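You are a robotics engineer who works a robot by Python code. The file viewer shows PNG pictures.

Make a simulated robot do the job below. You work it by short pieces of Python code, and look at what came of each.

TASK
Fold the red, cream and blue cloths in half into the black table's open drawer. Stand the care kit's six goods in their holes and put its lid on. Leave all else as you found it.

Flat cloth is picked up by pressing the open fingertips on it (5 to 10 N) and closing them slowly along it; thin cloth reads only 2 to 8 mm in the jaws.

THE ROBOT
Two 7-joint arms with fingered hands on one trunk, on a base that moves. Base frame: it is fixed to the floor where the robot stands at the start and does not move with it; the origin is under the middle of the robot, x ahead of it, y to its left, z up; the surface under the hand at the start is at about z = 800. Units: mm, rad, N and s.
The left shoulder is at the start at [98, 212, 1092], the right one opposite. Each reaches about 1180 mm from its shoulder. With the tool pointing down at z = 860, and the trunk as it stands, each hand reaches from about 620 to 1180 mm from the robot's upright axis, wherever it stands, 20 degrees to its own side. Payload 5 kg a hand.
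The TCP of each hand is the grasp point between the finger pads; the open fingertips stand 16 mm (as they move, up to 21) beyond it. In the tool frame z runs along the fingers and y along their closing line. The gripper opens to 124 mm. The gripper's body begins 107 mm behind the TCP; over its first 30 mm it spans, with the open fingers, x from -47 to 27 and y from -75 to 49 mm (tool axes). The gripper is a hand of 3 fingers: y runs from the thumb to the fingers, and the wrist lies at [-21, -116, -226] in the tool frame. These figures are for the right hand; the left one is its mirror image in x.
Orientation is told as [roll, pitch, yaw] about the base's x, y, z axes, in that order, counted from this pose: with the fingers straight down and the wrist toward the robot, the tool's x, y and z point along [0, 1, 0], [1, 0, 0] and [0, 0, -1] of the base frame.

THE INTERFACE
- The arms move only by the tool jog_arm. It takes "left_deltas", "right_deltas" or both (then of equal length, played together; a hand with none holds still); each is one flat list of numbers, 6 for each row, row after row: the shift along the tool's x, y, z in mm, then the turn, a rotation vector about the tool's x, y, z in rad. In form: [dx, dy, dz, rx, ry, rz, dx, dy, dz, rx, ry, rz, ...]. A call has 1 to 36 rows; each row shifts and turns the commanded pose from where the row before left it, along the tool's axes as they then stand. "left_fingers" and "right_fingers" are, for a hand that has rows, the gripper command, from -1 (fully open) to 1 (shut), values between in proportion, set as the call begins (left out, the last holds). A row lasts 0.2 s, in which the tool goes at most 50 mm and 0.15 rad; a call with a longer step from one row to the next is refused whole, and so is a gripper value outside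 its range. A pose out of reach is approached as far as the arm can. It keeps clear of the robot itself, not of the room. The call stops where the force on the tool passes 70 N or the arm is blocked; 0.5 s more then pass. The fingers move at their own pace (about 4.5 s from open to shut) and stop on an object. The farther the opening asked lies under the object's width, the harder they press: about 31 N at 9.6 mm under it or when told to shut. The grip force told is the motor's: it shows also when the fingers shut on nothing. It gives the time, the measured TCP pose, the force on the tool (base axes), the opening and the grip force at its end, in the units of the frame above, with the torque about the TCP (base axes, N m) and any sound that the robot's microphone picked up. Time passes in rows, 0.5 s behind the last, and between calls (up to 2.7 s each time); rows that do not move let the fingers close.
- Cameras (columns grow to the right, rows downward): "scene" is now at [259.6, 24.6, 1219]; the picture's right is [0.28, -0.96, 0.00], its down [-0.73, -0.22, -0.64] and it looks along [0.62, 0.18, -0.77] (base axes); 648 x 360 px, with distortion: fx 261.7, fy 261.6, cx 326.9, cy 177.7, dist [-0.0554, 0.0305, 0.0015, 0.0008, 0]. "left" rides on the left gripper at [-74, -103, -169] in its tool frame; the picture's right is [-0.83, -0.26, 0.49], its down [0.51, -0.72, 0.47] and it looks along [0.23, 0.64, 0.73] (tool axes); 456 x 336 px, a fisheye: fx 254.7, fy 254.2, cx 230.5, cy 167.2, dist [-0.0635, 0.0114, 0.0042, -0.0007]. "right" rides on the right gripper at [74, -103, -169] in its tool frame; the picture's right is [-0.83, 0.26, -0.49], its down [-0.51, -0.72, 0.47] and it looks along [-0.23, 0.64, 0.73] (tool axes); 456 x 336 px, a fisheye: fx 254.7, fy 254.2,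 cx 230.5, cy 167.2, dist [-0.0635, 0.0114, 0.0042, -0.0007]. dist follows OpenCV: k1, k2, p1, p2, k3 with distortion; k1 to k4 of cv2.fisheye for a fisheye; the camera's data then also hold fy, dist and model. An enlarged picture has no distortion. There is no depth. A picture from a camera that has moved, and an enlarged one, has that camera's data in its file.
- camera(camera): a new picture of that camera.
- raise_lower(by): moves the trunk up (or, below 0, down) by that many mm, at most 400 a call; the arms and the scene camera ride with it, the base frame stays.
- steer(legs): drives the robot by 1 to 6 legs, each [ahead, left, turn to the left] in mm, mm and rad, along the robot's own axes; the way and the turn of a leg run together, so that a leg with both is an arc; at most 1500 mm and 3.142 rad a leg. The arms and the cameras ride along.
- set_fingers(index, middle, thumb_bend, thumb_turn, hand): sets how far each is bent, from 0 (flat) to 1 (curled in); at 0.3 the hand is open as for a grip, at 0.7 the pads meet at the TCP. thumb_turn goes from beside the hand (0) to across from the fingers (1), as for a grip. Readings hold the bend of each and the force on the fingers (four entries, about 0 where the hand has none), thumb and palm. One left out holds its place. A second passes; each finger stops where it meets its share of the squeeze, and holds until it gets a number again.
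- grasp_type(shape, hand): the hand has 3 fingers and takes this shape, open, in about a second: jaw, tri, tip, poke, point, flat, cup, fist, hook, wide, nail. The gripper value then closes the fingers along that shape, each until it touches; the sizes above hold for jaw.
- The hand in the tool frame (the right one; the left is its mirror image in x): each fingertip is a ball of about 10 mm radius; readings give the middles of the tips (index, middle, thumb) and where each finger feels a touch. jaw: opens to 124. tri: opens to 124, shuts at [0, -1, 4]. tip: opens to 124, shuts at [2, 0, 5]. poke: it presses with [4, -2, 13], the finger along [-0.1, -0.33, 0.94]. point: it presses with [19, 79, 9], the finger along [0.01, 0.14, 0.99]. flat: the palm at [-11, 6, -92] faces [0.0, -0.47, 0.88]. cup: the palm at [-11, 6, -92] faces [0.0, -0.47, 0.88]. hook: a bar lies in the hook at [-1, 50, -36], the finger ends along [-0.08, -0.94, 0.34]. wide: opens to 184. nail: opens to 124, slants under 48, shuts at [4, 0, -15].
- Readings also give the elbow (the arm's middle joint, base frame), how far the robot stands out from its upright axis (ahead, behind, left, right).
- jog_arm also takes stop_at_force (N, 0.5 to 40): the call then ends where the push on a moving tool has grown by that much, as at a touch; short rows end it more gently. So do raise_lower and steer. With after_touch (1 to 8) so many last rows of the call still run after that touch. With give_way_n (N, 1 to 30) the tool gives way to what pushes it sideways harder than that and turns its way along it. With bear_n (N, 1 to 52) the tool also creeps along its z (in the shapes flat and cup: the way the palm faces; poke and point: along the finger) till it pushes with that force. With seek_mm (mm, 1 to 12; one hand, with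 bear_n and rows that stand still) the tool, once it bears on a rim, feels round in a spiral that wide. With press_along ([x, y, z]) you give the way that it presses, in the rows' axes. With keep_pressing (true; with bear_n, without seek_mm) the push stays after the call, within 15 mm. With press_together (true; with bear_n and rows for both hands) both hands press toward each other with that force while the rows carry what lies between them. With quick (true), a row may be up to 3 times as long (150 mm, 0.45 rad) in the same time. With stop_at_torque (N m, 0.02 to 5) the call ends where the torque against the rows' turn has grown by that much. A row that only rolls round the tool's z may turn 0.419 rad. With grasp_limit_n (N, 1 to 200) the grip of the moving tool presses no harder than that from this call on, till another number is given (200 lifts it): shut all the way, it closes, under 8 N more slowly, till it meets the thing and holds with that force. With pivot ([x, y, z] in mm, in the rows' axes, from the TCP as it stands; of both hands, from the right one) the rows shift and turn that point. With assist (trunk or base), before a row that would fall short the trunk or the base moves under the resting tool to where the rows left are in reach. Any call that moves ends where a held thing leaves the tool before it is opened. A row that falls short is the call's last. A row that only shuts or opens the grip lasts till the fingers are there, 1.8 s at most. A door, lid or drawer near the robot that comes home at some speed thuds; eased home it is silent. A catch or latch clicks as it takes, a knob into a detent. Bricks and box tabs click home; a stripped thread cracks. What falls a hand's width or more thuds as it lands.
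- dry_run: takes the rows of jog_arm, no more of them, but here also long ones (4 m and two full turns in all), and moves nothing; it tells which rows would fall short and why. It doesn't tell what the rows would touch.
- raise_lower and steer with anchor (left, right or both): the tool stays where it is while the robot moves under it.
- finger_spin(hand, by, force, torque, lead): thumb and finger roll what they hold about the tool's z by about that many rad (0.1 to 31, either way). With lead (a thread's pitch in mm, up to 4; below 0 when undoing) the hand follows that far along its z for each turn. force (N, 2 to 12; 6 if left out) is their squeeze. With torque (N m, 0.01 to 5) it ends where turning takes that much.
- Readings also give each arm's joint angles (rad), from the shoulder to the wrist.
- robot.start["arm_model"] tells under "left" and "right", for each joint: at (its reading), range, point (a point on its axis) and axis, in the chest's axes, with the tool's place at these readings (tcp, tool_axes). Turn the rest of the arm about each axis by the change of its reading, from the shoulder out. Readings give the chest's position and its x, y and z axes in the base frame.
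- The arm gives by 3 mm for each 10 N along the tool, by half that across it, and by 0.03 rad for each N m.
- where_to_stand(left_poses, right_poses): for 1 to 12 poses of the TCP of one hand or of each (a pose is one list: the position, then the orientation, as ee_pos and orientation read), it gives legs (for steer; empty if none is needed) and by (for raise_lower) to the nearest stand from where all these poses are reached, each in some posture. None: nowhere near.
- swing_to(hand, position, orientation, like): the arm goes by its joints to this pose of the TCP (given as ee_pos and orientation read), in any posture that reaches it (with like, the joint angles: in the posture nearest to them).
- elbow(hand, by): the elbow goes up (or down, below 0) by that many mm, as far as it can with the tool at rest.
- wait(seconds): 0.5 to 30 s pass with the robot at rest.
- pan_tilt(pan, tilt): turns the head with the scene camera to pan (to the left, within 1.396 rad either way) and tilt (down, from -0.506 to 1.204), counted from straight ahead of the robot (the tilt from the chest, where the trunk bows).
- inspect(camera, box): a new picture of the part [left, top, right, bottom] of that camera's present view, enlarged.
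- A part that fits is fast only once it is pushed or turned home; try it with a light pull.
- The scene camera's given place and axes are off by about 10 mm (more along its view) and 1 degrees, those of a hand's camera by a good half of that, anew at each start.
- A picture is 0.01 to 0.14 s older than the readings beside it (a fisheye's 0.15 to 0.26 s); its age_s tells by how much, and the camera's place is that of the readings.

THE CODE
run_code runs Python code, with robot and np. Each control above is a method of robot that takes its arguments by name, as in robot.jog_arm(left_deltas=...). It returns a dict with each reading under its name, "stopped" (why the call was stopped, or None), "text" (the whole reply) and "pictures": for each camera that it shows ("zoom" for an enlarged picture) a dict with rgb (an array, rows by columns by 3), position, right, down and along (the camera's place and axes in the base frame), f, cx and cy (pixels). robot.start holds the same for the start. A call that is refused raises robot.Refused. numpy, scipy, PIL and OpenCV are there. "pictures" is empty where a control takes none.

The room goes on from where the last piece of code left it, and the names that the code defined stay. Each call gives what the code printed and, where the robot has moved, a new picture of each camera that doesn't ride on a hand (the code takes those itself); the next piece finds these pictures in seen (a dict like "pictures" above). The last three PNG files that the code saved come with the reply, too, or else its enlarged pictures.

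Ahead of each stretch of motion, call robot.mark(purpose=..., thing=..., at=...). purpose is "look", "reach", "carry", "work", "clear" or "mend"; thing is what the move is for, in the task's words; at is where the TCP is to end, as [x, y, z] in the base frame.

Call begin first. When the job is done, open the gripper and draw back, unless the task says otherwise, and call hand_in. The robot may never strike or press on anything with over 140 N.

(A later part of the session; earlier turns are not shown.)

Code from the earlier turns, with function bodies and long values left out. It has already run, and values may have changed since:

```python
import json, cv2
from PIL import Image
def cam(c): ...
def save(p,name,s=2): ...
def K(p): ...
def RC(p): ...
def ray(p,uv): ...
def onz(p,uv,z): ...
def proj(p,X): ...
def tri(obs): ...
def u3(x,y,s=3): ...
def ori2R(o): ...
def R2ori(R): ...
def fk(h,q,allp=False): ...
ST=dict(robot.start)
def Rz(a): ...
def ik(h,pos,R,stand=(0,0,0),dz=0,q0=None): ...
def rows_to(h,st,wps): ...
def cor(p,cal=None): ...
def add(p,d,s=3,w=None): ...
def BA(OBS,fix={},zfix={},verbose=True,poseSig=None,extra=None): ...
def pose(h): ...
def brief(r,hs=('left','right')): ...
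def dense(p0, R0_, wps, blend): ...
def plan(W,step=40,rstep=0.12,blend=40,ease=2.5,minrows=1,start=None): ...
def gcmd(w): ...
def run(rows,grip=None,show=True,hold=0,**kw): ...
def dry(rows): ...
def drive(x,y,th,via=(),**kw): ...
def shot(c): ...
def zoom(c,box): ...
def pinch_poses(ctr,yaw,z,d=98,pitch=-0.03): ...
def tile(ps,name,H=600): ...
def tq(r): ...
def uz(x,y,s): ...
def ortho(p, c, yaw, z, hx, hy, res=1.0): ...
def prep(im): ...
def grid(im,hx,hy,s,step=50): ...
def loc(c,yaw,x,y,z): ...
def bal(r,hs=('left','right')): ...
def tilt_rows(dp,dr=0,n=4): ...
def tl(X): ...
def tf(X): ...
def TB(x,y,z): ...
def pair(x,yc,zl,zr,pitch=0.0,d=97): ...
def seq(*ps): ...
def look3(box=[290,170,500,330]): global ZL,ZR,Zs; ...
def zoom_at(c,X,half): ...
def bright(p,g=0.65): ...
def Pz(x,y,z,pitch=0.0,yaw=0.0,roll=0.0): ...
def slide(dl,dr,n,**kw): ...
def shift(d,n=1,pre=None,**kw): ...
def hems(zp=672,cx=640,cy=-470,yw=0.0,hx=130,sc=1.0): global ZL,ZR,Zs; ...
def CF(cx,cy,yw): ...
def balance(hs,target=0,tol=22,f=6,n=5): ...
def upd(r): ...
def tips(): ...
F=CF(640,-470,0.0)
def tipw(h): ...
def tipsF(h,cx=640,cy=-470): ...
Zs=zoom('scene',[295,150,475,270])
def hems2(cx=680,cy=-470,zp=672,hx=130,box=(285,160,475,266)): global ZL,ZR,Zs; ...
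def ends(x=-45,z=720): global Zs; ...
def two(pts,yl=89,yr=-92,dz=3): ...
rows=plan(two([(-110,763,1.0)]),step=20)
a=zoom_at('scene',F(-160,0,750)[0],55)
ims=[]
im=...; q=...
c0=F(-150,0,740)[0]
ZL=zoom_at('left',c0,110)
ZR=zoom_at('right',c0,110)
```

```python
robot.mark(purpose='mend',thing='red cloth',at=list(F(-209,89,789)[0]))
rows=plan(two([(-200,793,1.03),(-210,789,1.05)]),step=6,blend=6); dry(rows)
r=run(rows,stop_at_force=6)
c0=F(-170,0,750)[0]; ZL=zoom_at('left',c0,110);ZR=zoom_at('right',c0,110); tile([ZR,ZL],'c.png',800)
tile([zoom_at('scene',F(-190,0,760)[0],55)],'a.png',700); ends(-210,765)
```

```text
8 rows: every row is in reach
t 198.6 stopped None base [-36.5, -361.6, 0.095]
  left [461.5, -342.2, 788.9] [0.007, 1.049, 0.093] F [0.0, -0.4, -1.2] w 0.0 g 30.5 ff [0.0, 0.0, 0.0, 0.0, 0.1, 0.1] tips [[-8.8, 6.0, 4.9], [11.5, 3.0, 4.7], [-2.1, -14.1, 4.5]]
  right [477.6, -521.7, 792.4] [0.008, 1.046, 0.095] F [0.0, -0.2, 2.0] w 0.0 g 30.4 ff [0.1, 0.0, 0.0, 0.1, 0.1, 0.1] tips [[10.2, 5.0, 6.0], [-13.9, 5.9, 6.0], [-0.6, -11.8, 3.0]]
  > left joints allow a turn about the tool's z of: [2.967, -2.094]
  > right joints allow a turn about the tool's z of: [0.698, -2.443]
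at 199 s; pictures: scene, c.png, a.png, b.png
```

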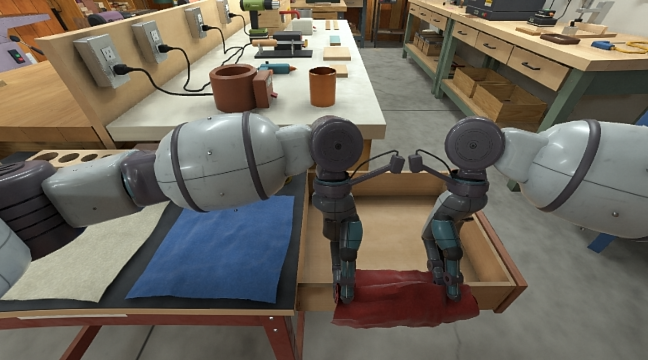

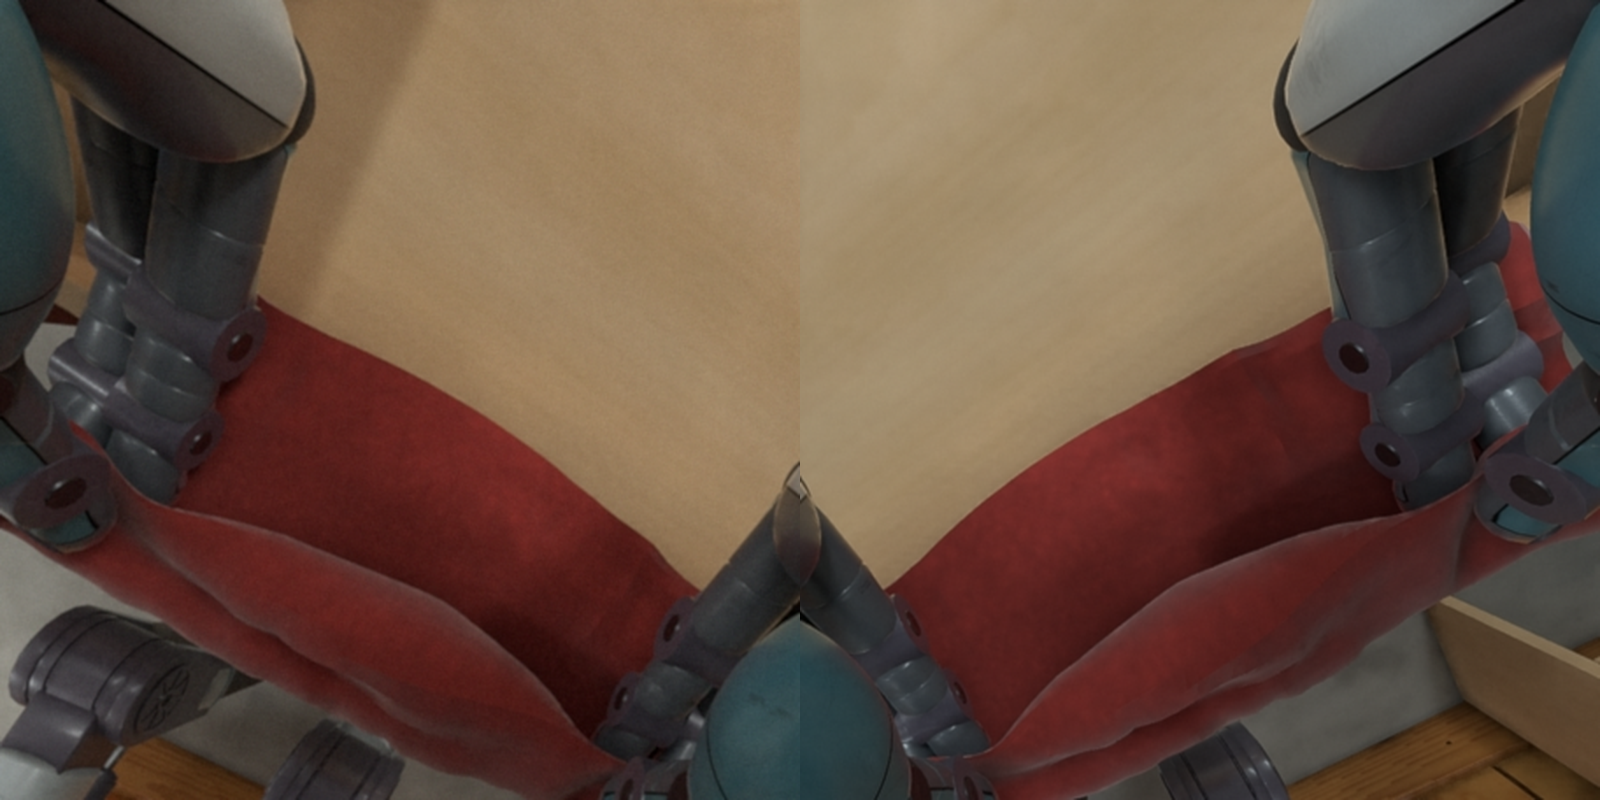

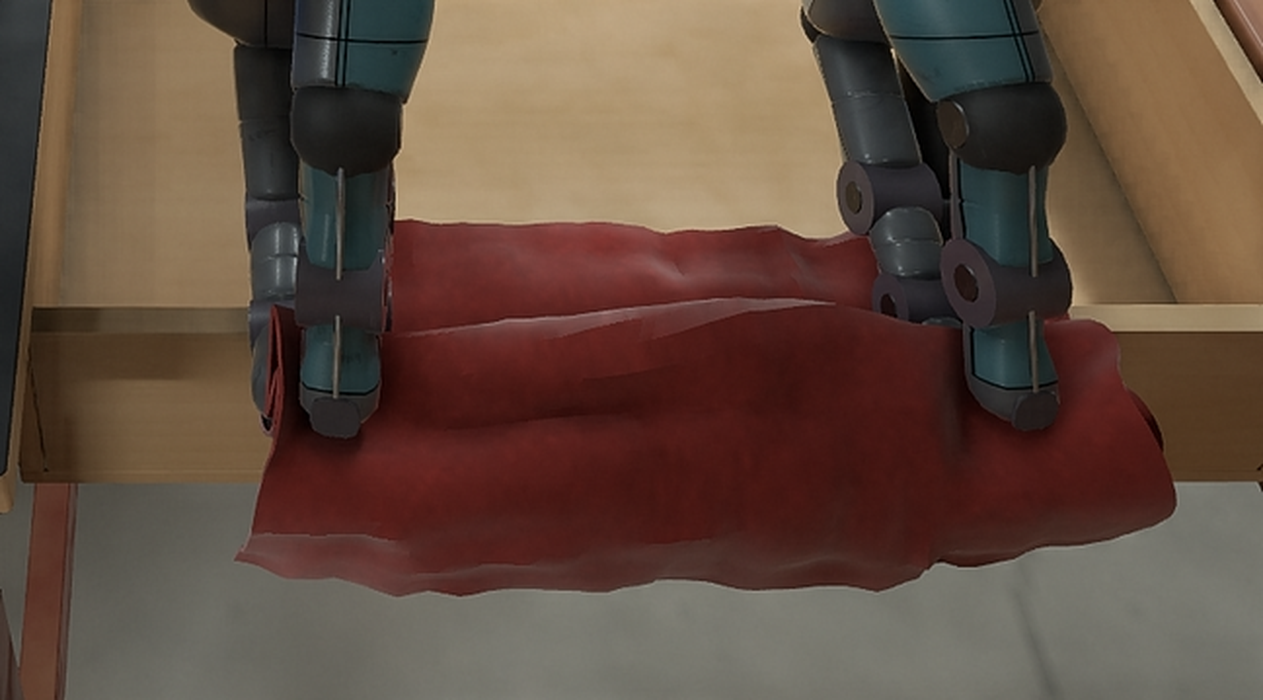

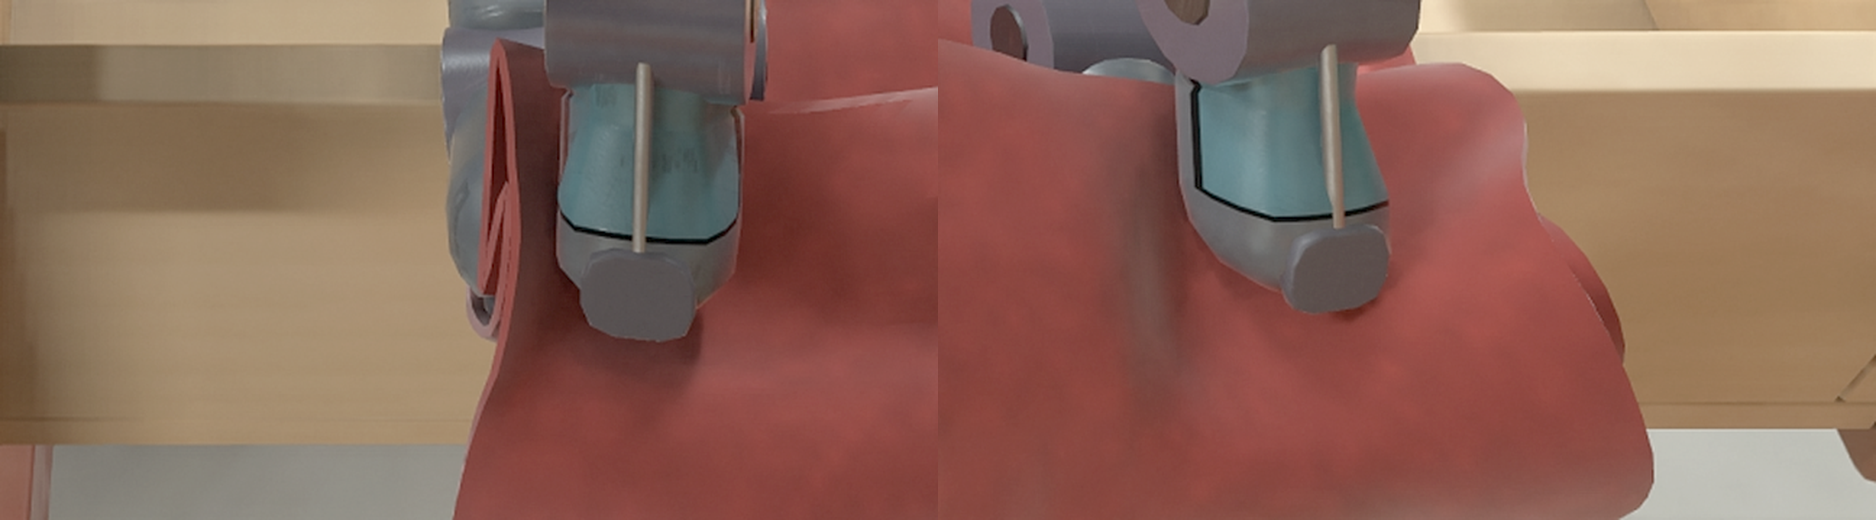

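```python
robot.mark(purpose='mend',thing='red cloth',at=list(F(-105,89,770)[0]))
rows=plan(two([(-203,792,1.03),(-172,792,1.0),(-154,778,1.0),(-100,770,1.0)]),step=6,blend=6); dry(rows)
r=run(rows,stop_at_force=7)
c0=F(-110,0,740)[0]; ZL=zoom_at('left',c0,120);ZR=zoom_at('right',c0,120); tile([ZR,ZL],'c.png',800)
tile([zoom_at('scene',F(-120,0,750)[0],55)],'a.png',700); ends(-140,760)
```

```text
22 rows: every row is in reach
t 204.4 stopped None base [-36.5, -361.6, 0.095]
  left [569.8, -331.9, 769.4] [-0.003, 1.0, 0.086] F [-0.5, -0.6, -1.4] w 0.0 g 31.1 ff [0.1, 0.0, 0.1, 0.1, 0.0, 0.0] tips [[-8.8, 6.0, 4.9], [11.5, 3.0, 4.7], [-1.7, -13.1, 4.5]]
  right [585.7, -513.4, 772.4] [0.0, 1.005, 0.086] F [-0.6, 0.1, 0.0] w 0.0 g 31.3 ff [0.0, 0.0, 0.0, 0.0, 0.1, 0.0] tips [[10.2, 5.0, 6.0], [-13.9, 5.9, 6.0], [-0.6, -11.8, 3.0]]
  > left joints allow a turn about the tool's z of: [2.443, -0.698]
  > right joints allow a turn about the tool's z of: [0.698, -2.094]
at 206 s; pictures: scene, c.png, a.png, b.png
```

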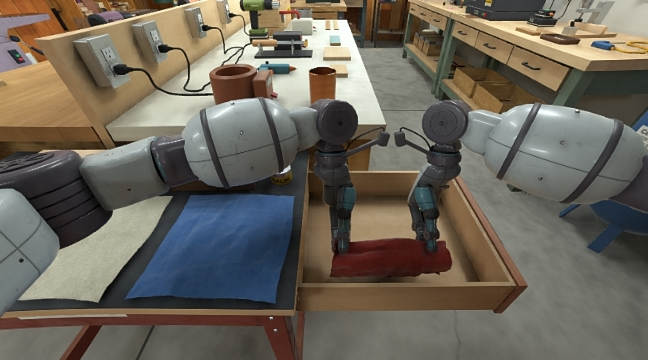

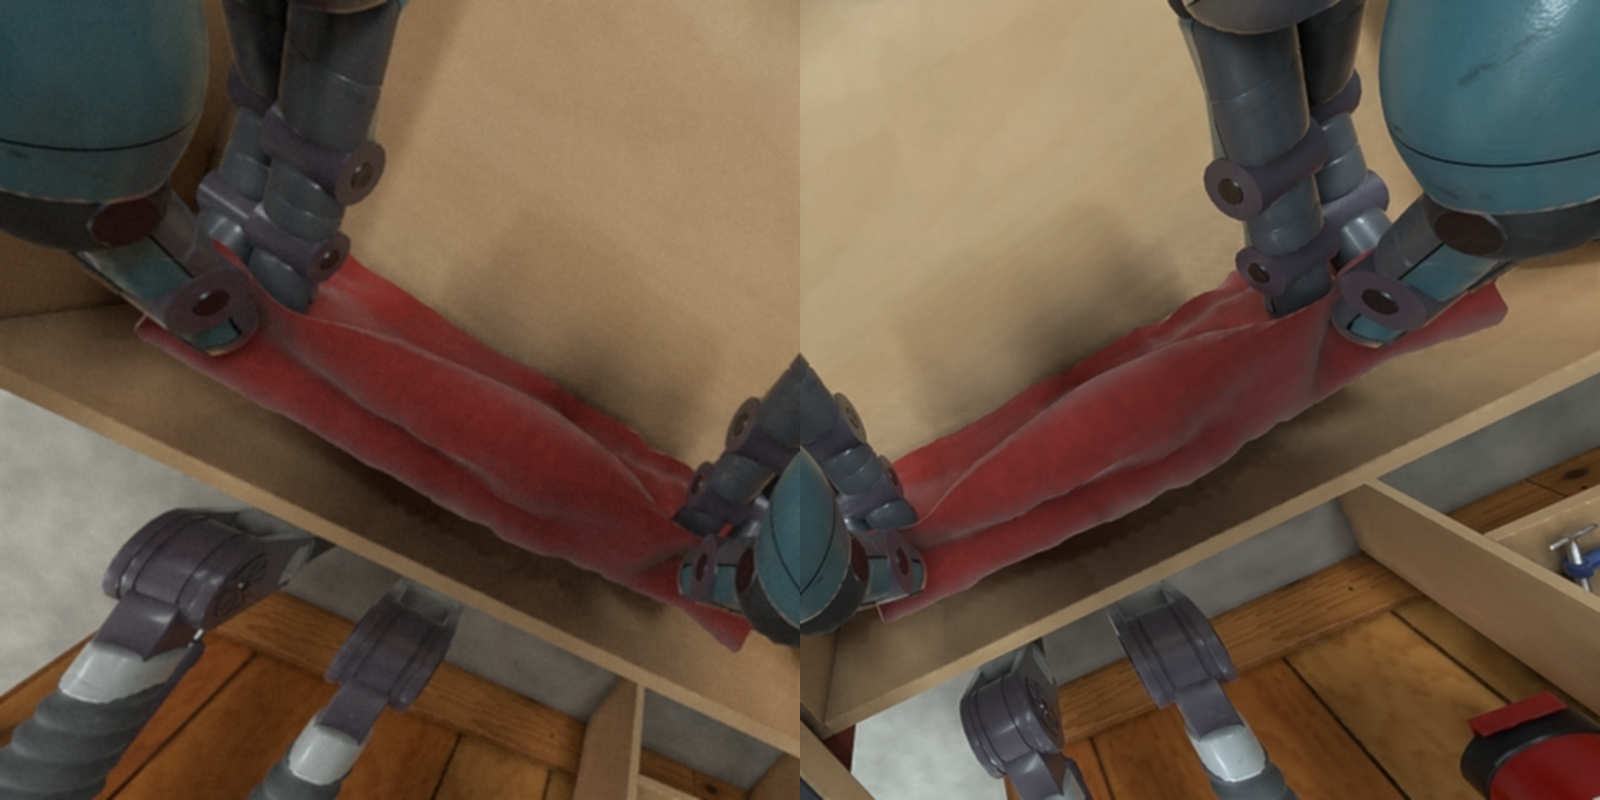

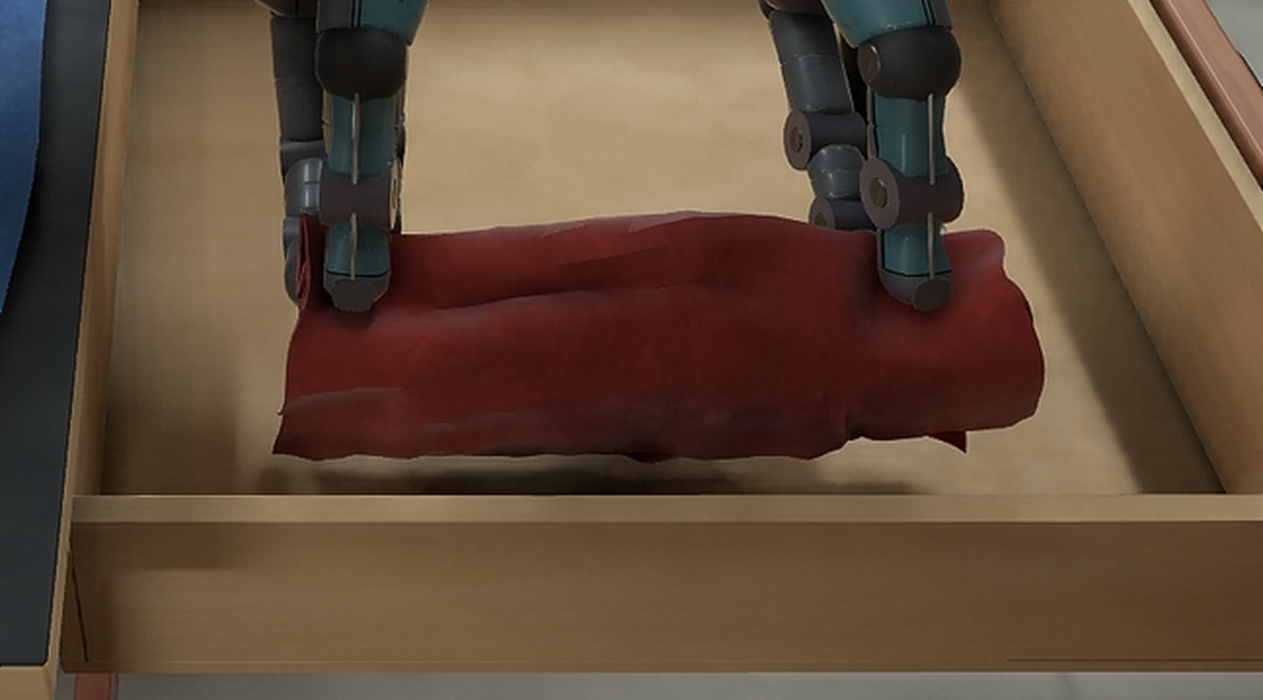

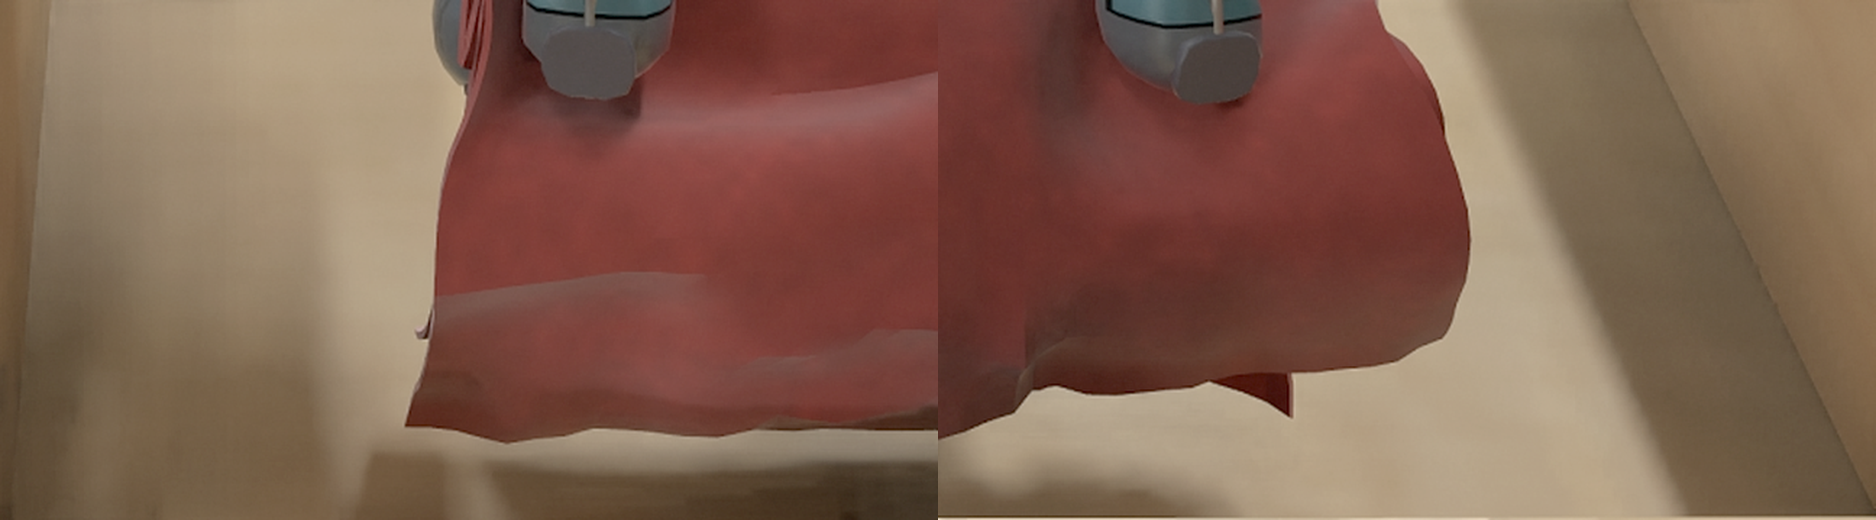

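```python
robot.mark(purpose='mend',thing='red cloth',at=list(F(-151,89,697)[0]))
r1=plan(two([(-128,818,1.0),(-197,818,1.02),(-200,794,1.02)]),step=14,blend=14); dry(r1)
r=run(r1,show=False)
r2=plan(two([(-170,792,1.0),(-151,772,1.0),(-151,735,1.0)]),step=5,blend=6,ease=1.5); dry(r2)
r=run(r2,stop_at_force=6)
c0=F(-140,0,720)[0]; ZL=zoom_at('left',c0,130);ZR=zoom_at('right',c0,130); tile([ZR,ZL],'c.png',800)
tile([zoom_at('scene',F(-150,0,750)[0],55)],'a.png',700)
```

```text
13 rows: every row is in reach
21 rows: every row is in reach
t 213.1 stopped None base [-36.5, -361.6, 0.095]
  left [520.9, -337.1, 734.8] [-0.003, 0.998, 0.088] F [0.5, -0.6, -1.0] w 0.0 g 30.6 ff [0.0, 0.1, 0.0, 0.1, 0.0, 0.0] tips [[-8.8, 6.0, 4.9], [11.5, 3.0, 4.7], [-1.7, -13.1, 4.5]]
  right [536.7, -516.8, 737.3] [0.0, 1.002, 0.086] F [-0.2, 0.1, 0.3] w 0.0 g 30.9 ff [0.0, 0.1, 0.0, 0.0, 0.0, 0.1] tips [[10.2, 5.0, 6.0], [-13.9, 5.9, 6.0], [-0.6, -11.8, 3.0]]
  > left joints allow a turn about the tool's z of: [2.793, -0.698]
  > right joints allow a turn about the tool's z of: [0.698, -2.443]
at 213 s; pictures: scene, c.png, a.png
```

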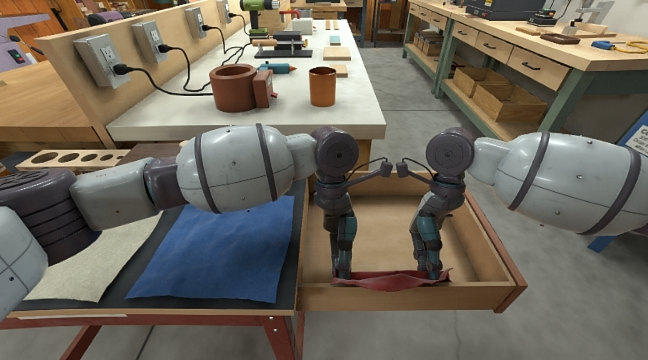

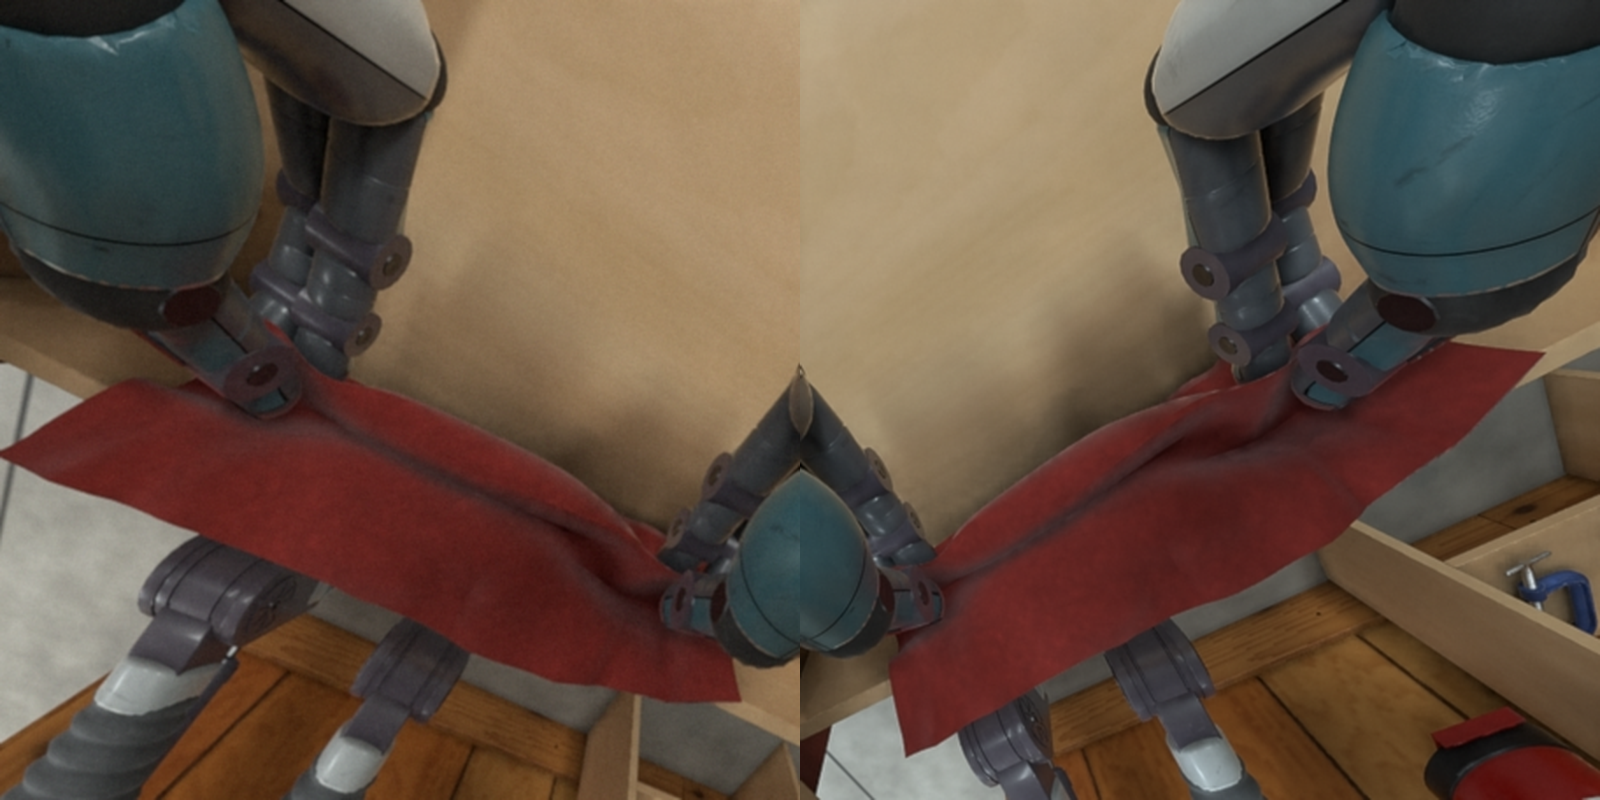

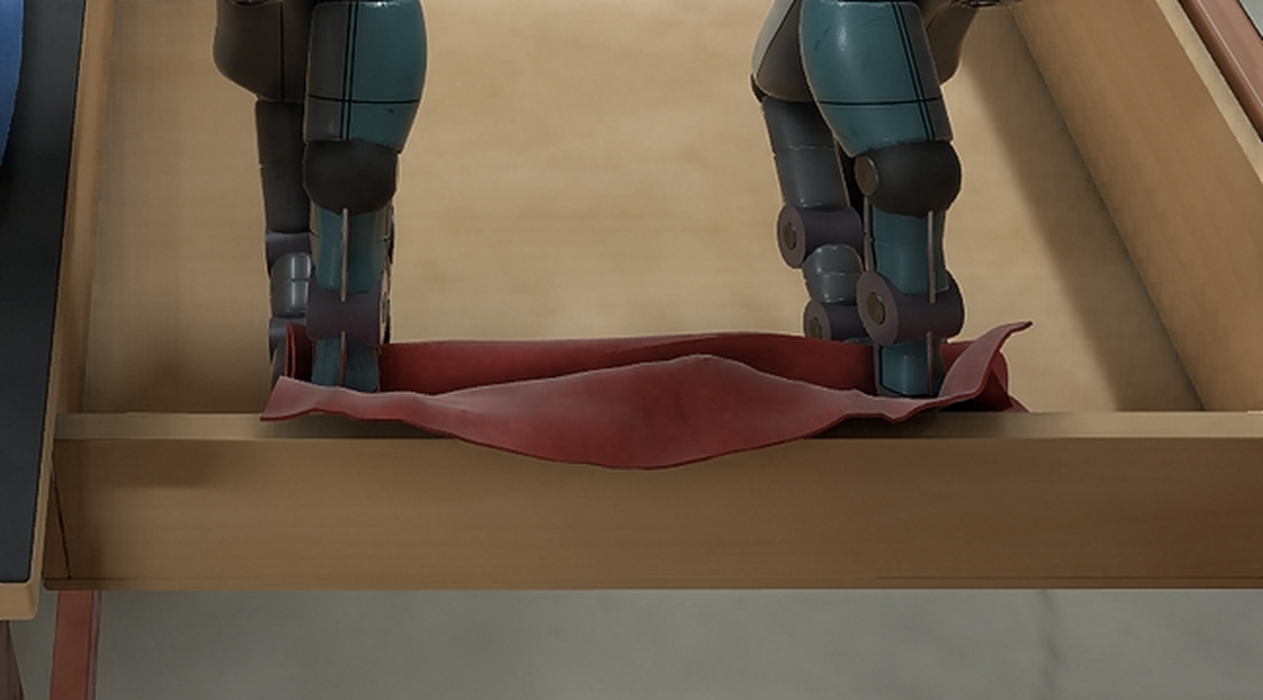

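```python
r2=plan(two([(-151,699,1.0)]),step=5,ease=1.5); dry(r2)
r=run(r2,stop_at_force=5); tipsF('left');tipsF('right')
im=hems2(560,hx=120,box=(290,215,470,315)); Image.fromarray(im).save('a.png')
tile([ZR,ZL],'c.png',800)
```

```text
9 rows: every row is in reach
t 215.4 stopped None base [-36.5, -361.6, 0.095]
  left [520.2, -337.3, 699.4] [-0.004, 0.996, 0.087] F [0.4, -0.6, -1.0] w 0.0 g 31.2 ff [0.0, 0.0, 0.0, 0.0, 0.0, 0.0] tips [[-8.8, 6.0, 4.9], [11.5, 3.0, 4.7], [-1.7, -13.1, 4.5]]
  right [536.4, -517.6, 702.8] [0.0, 0.993, 0.087] F [-0.1, 0.2, 0.3] w 0.0 g 31.4 ff [0.0, 0.0, 0.0, 0.0, 0.0, 0.0] tips [[10.2, 5.0, 6.0], [-13.9, 5.9, 6.0], [-0.6, -11.8, 3.0]]
  > left joints allow a turn about the tool's z of: [2.618, -0.698]
  > right joints allow a turn about the tool's z of: [0.698, -2.443]
left tips in cloth frame [[-151.9, 80.0, 691.7], [-153.4, 100.3, 694.3], [-162.0, 87.1, 708.0]]
right tips in cloth frame [[-152.9, -82.1, 695.3], [-152.4, -106.2, 694.6], [-159.6, -92.9, 711.0]]
at 215 s; pictures: scene, a.png, c.png
```

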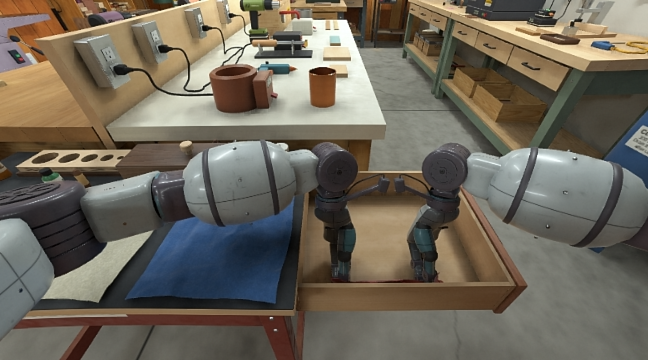

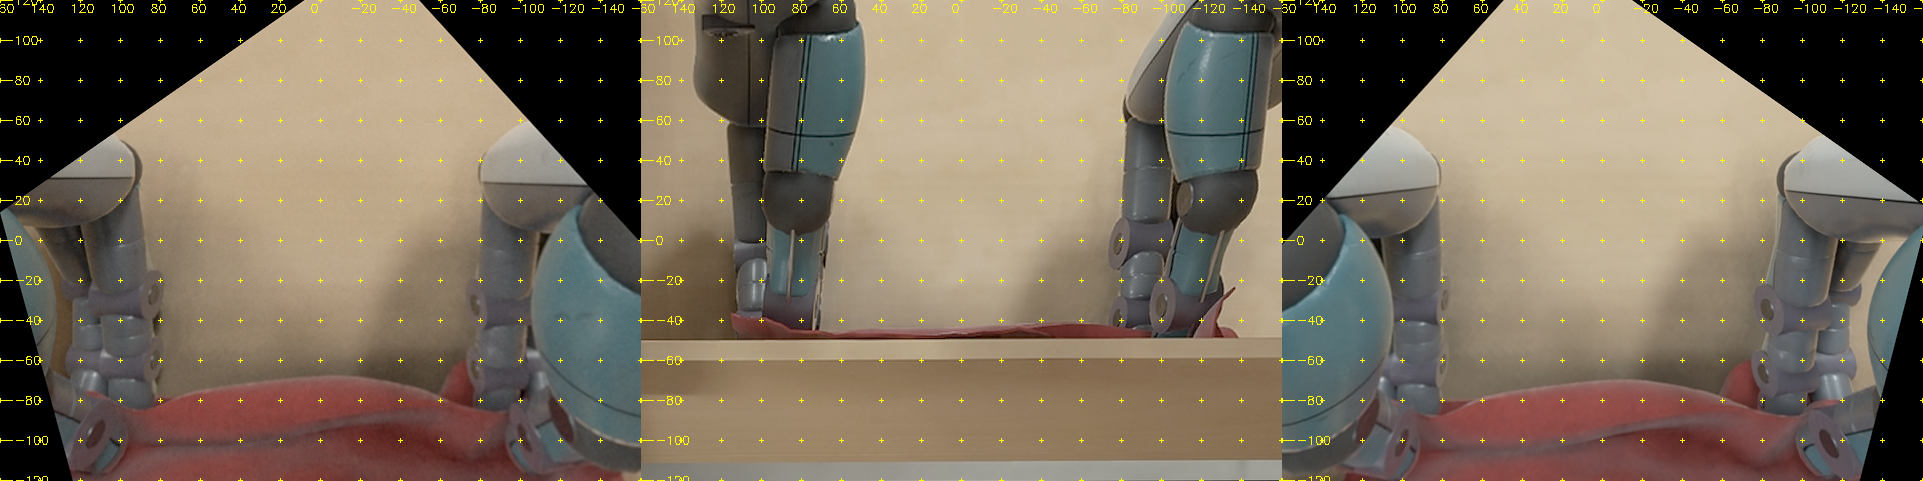

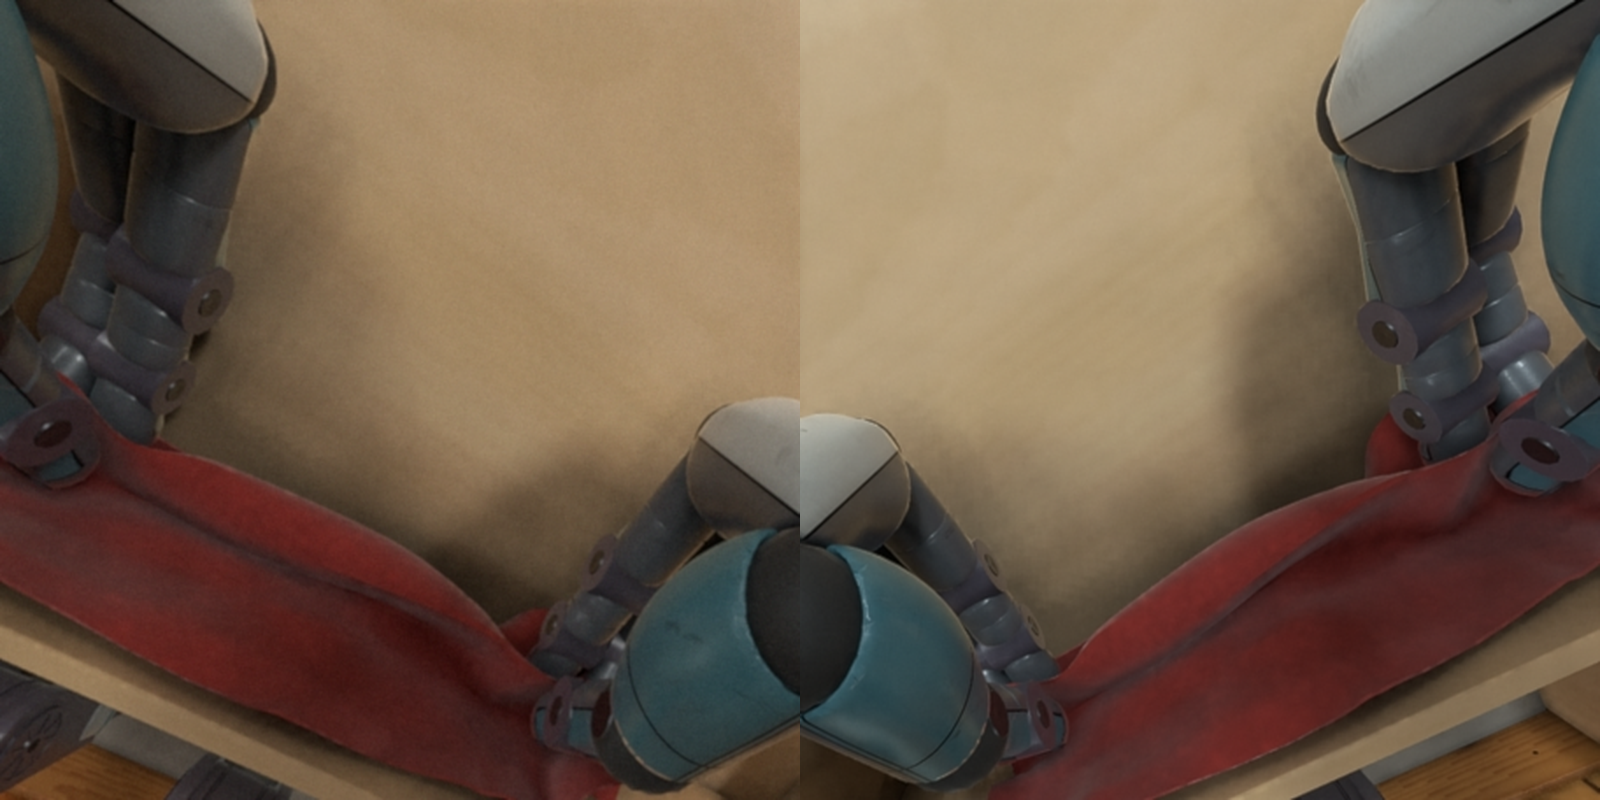

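```python
robot.mark(purpose='mend',thing='red cloth',at=list(F(-153,89,734)[0]))
r=run(plan(two([(-153,734,1.0)]),step=8),show=False)
r=upd(robot.steer(legs=[[-115,0,0]],anchor='both')); brief(r)
c0=F(-170,0,765)[0]; ZL=zoom_at('left',c0,150);ZR=zoom_at('right',c0,150); tile([ZR,ZL],'c.png',800)
Zs=zoom_at('scene',F(-170,0,765)[0],48); tile([Zs],'a.png',700)
print(np.round(tf(cor(Zs)['position'])-[640,-470,672],1), Zs['rgb'].shape, ZL['rgb'].shape)
```

```text
t 221.2 stopped stopped in leg 1: the robot was blocked (the scanner: something stands in the base's way); the commanded pose is now the measured one base [-105.0, -362.9, 0.093]
  left [519.9, -337.3, 734.0] [0.007, 1.002, 0.091] F [0.5, -0.5, -0.8] w 0.0 g 30.9 ff [0.1, 0.1, 0.1, 0.0, 0.1, 0.0] tips [[-8.8, 6.0, 4.9], [11.5, 3.0, 4.7], [-1.7, -13.1, 4.5]]
  right [535.1, -517.7, 735.9] [-0.002, 1.002, 0.085] F [0.0, 0.0, 0.3] w 0.0 g 31.2 ff [0.1, 0.0, 0.0, 0.0, 0.0, 0.0] tips [[10.2, 5.0, 6.0], [-13.9, 5.9, 6.0], [-0.6, -11.8, 3.0]]
  > stops so far: 1
  > stopped in leg 1: the robot was blocked (the scanner: something stands in the base's way); the commanded pose is now the measured one
[-495.   120.1  548.5] (359, 648, 3) (456, 456, 3)
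at 221 s; pictures: scene, c.png, a.png
```

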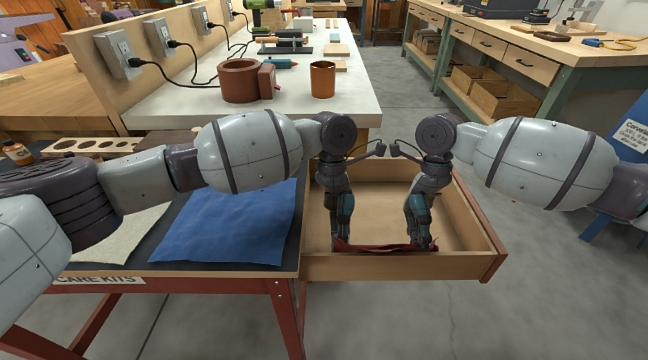

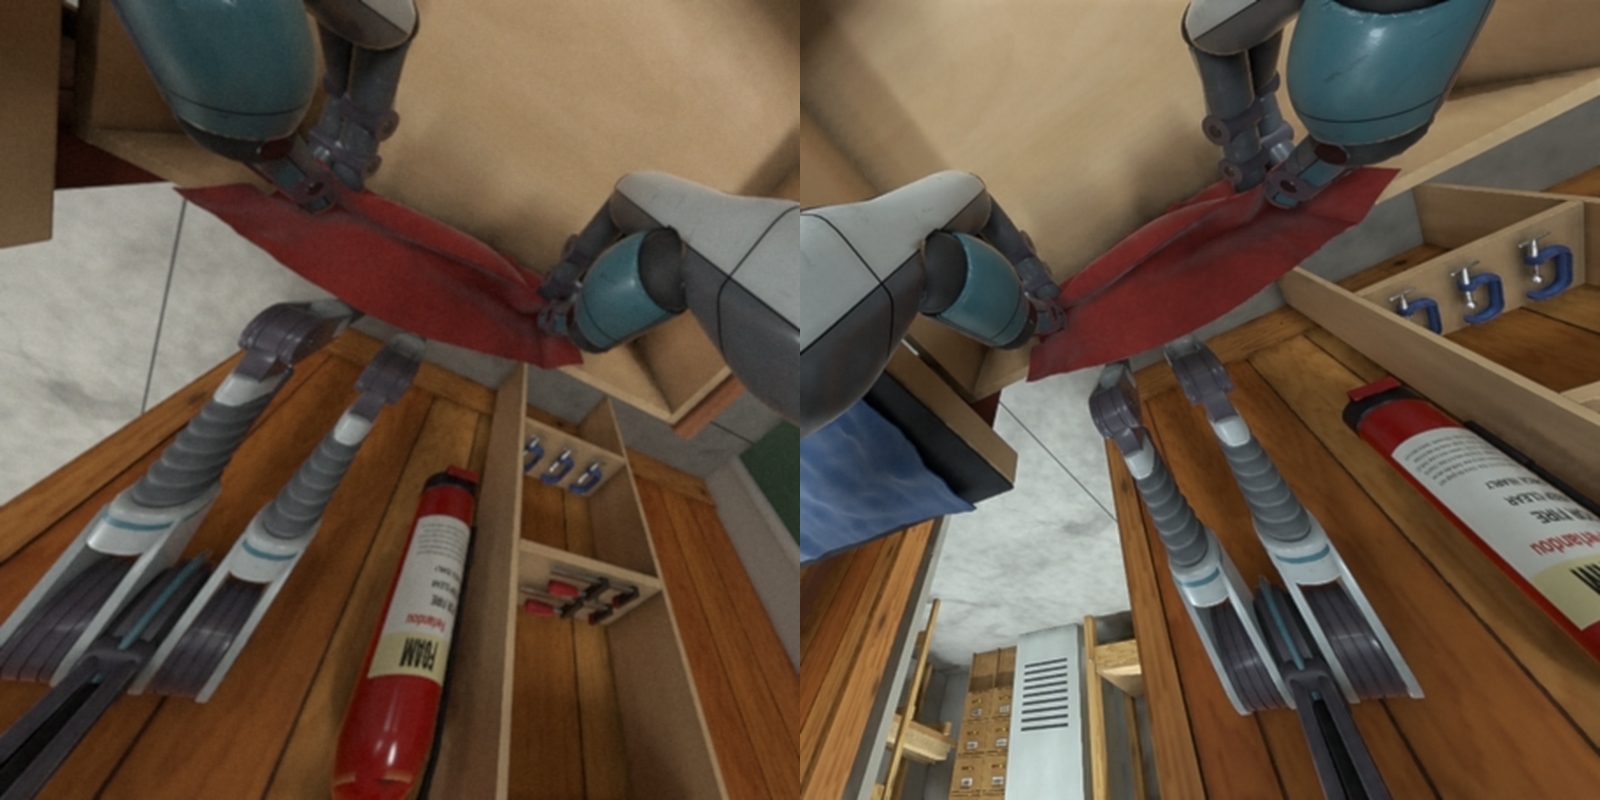

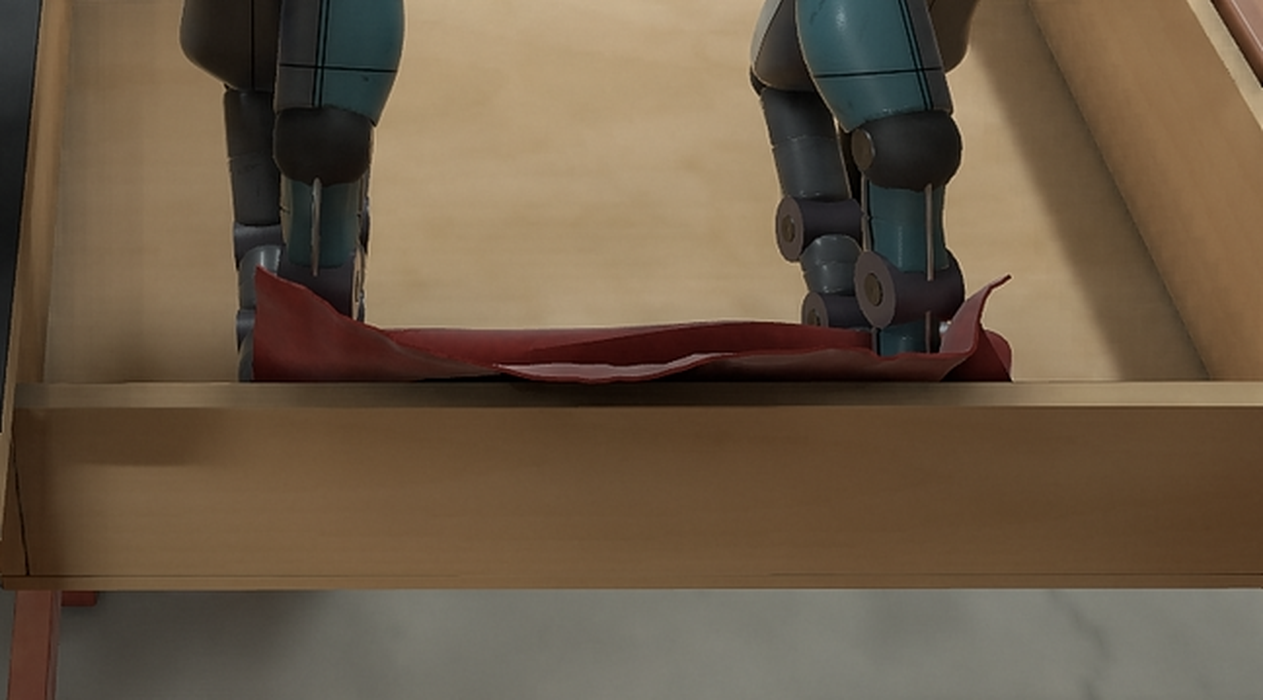

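```python
print(ST['stands out'], ST['left_elbow'],ST['right_elbow'])
ss=648/1263; sh=456/800
def FF(X): return np.round(tf(X)-[640,-470,0],1)
def T3(*obs):
    o=tri([(cor(p),np.array(uv)*s) for p,uv,s in obs]); return o
for nm,obs in {'L corner':[(Zs,(257,268),ss),(ZR,(173,187),sh),(ZL,(228,382),sh)],'R corner':[(Zs,(1012,278),ss),(ZL,(600,168),sh),(ZR,(582,365),sh)]}.items():
    o=T3(*obs); print(nm,o if not isinstance(o,tuple) else (FF(o[0]),o[1:]), FF(o) if not isinstance(o,tuple) else '')
for p in (0.0,0.15,0.3):
    print(p); dry(plan({'right':[F(-120,-92,790,0.9),F(-150,-92,830,0.4),F(-182,-92,815,p),F(-182,-92,783,p)]},step=25))
    dry(plan({'left':[F(-120,89,790,0.9),F(-150,89,830,0.4),F(-182,89,815,p),F(-182,89,783,p)]},step=25))
```

```text
[820.0, 300.0, 460.0, 620.0] [390.9, 56.9, 966.9] [373.9, -860.8, 982.9]
L corner (array([-163.7,  107.5,  793.6]), (array([0.6, 1.1, 1.5]),)) 
R corner (array([-157.3, -109.6,  781.8]), (array([0.2, 1.1, 1. ]),)) 
0.0
14 rows: every row is in reach
14 rows: every row is in reach
0.15
13 rows: every row is in reach
13 rows: every row is in reach
0.3
12 rows: every row is in reach
12 rows: every row is in reach
at 221 s; pictures: scene
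```

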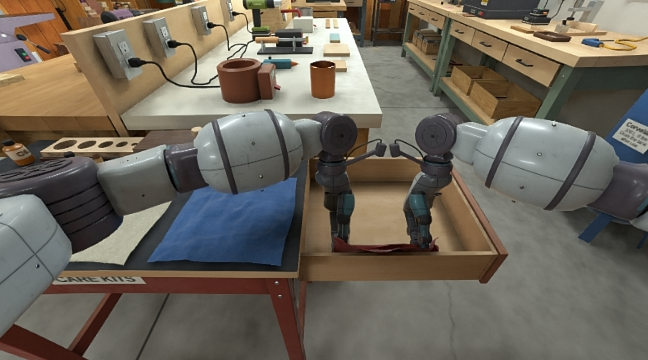

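```python
robot.mark(purpose='mend',thing='red cloth',at=list(F(-176,-90,825)[0]))
r=run(plan(two([(-154,744,1.0)]),step=6),show=False)
r=run({'right':np.zeros((5,6))},grip={'right':gcmd(36)},show=False)
rows=plan({'right':[F(-124,-92,768,1.0),F(-125,-92,825,0.6),F(-174,-90,830,0.0)]},step=16,blend=18); dry(rows)
r=run(rows,grip={'right':gcmd(48)},hold=1)
ZL=zoom_at('left',F(-170,-60,765)[0],110);ZR=zoom_at('right',F(-170,-40,765)[0],110); tile([ZR,ZL],'c.png',800)
Zs=zoom_at('scene',F(-170,0,765)[0],48); tile([Zs],'a.png',700)
```

```text
13 rows: every row is in reach
t 227.6 stopped None base [-105.0, -362.9, 0.093]
  right [506.2, -518.1, 830.5] [0.0, -0.009, 0.094] F [-0.1, 0.1, -0.2] w 49.6 g 0.1 ff [0.0, 0.0, 0.0, 0.1, 0.0, 0.0] tips [[8.0, 34.1, 4.8], [-15.1, 33.3, 5.0], [-0.2, -35.0, 3.0]]
  > right joints allow a turn about the tool's z of: [1.571, -4.189]
  > stops so far: 1
at 228 s; pictures: scene, c.png, a.png
```

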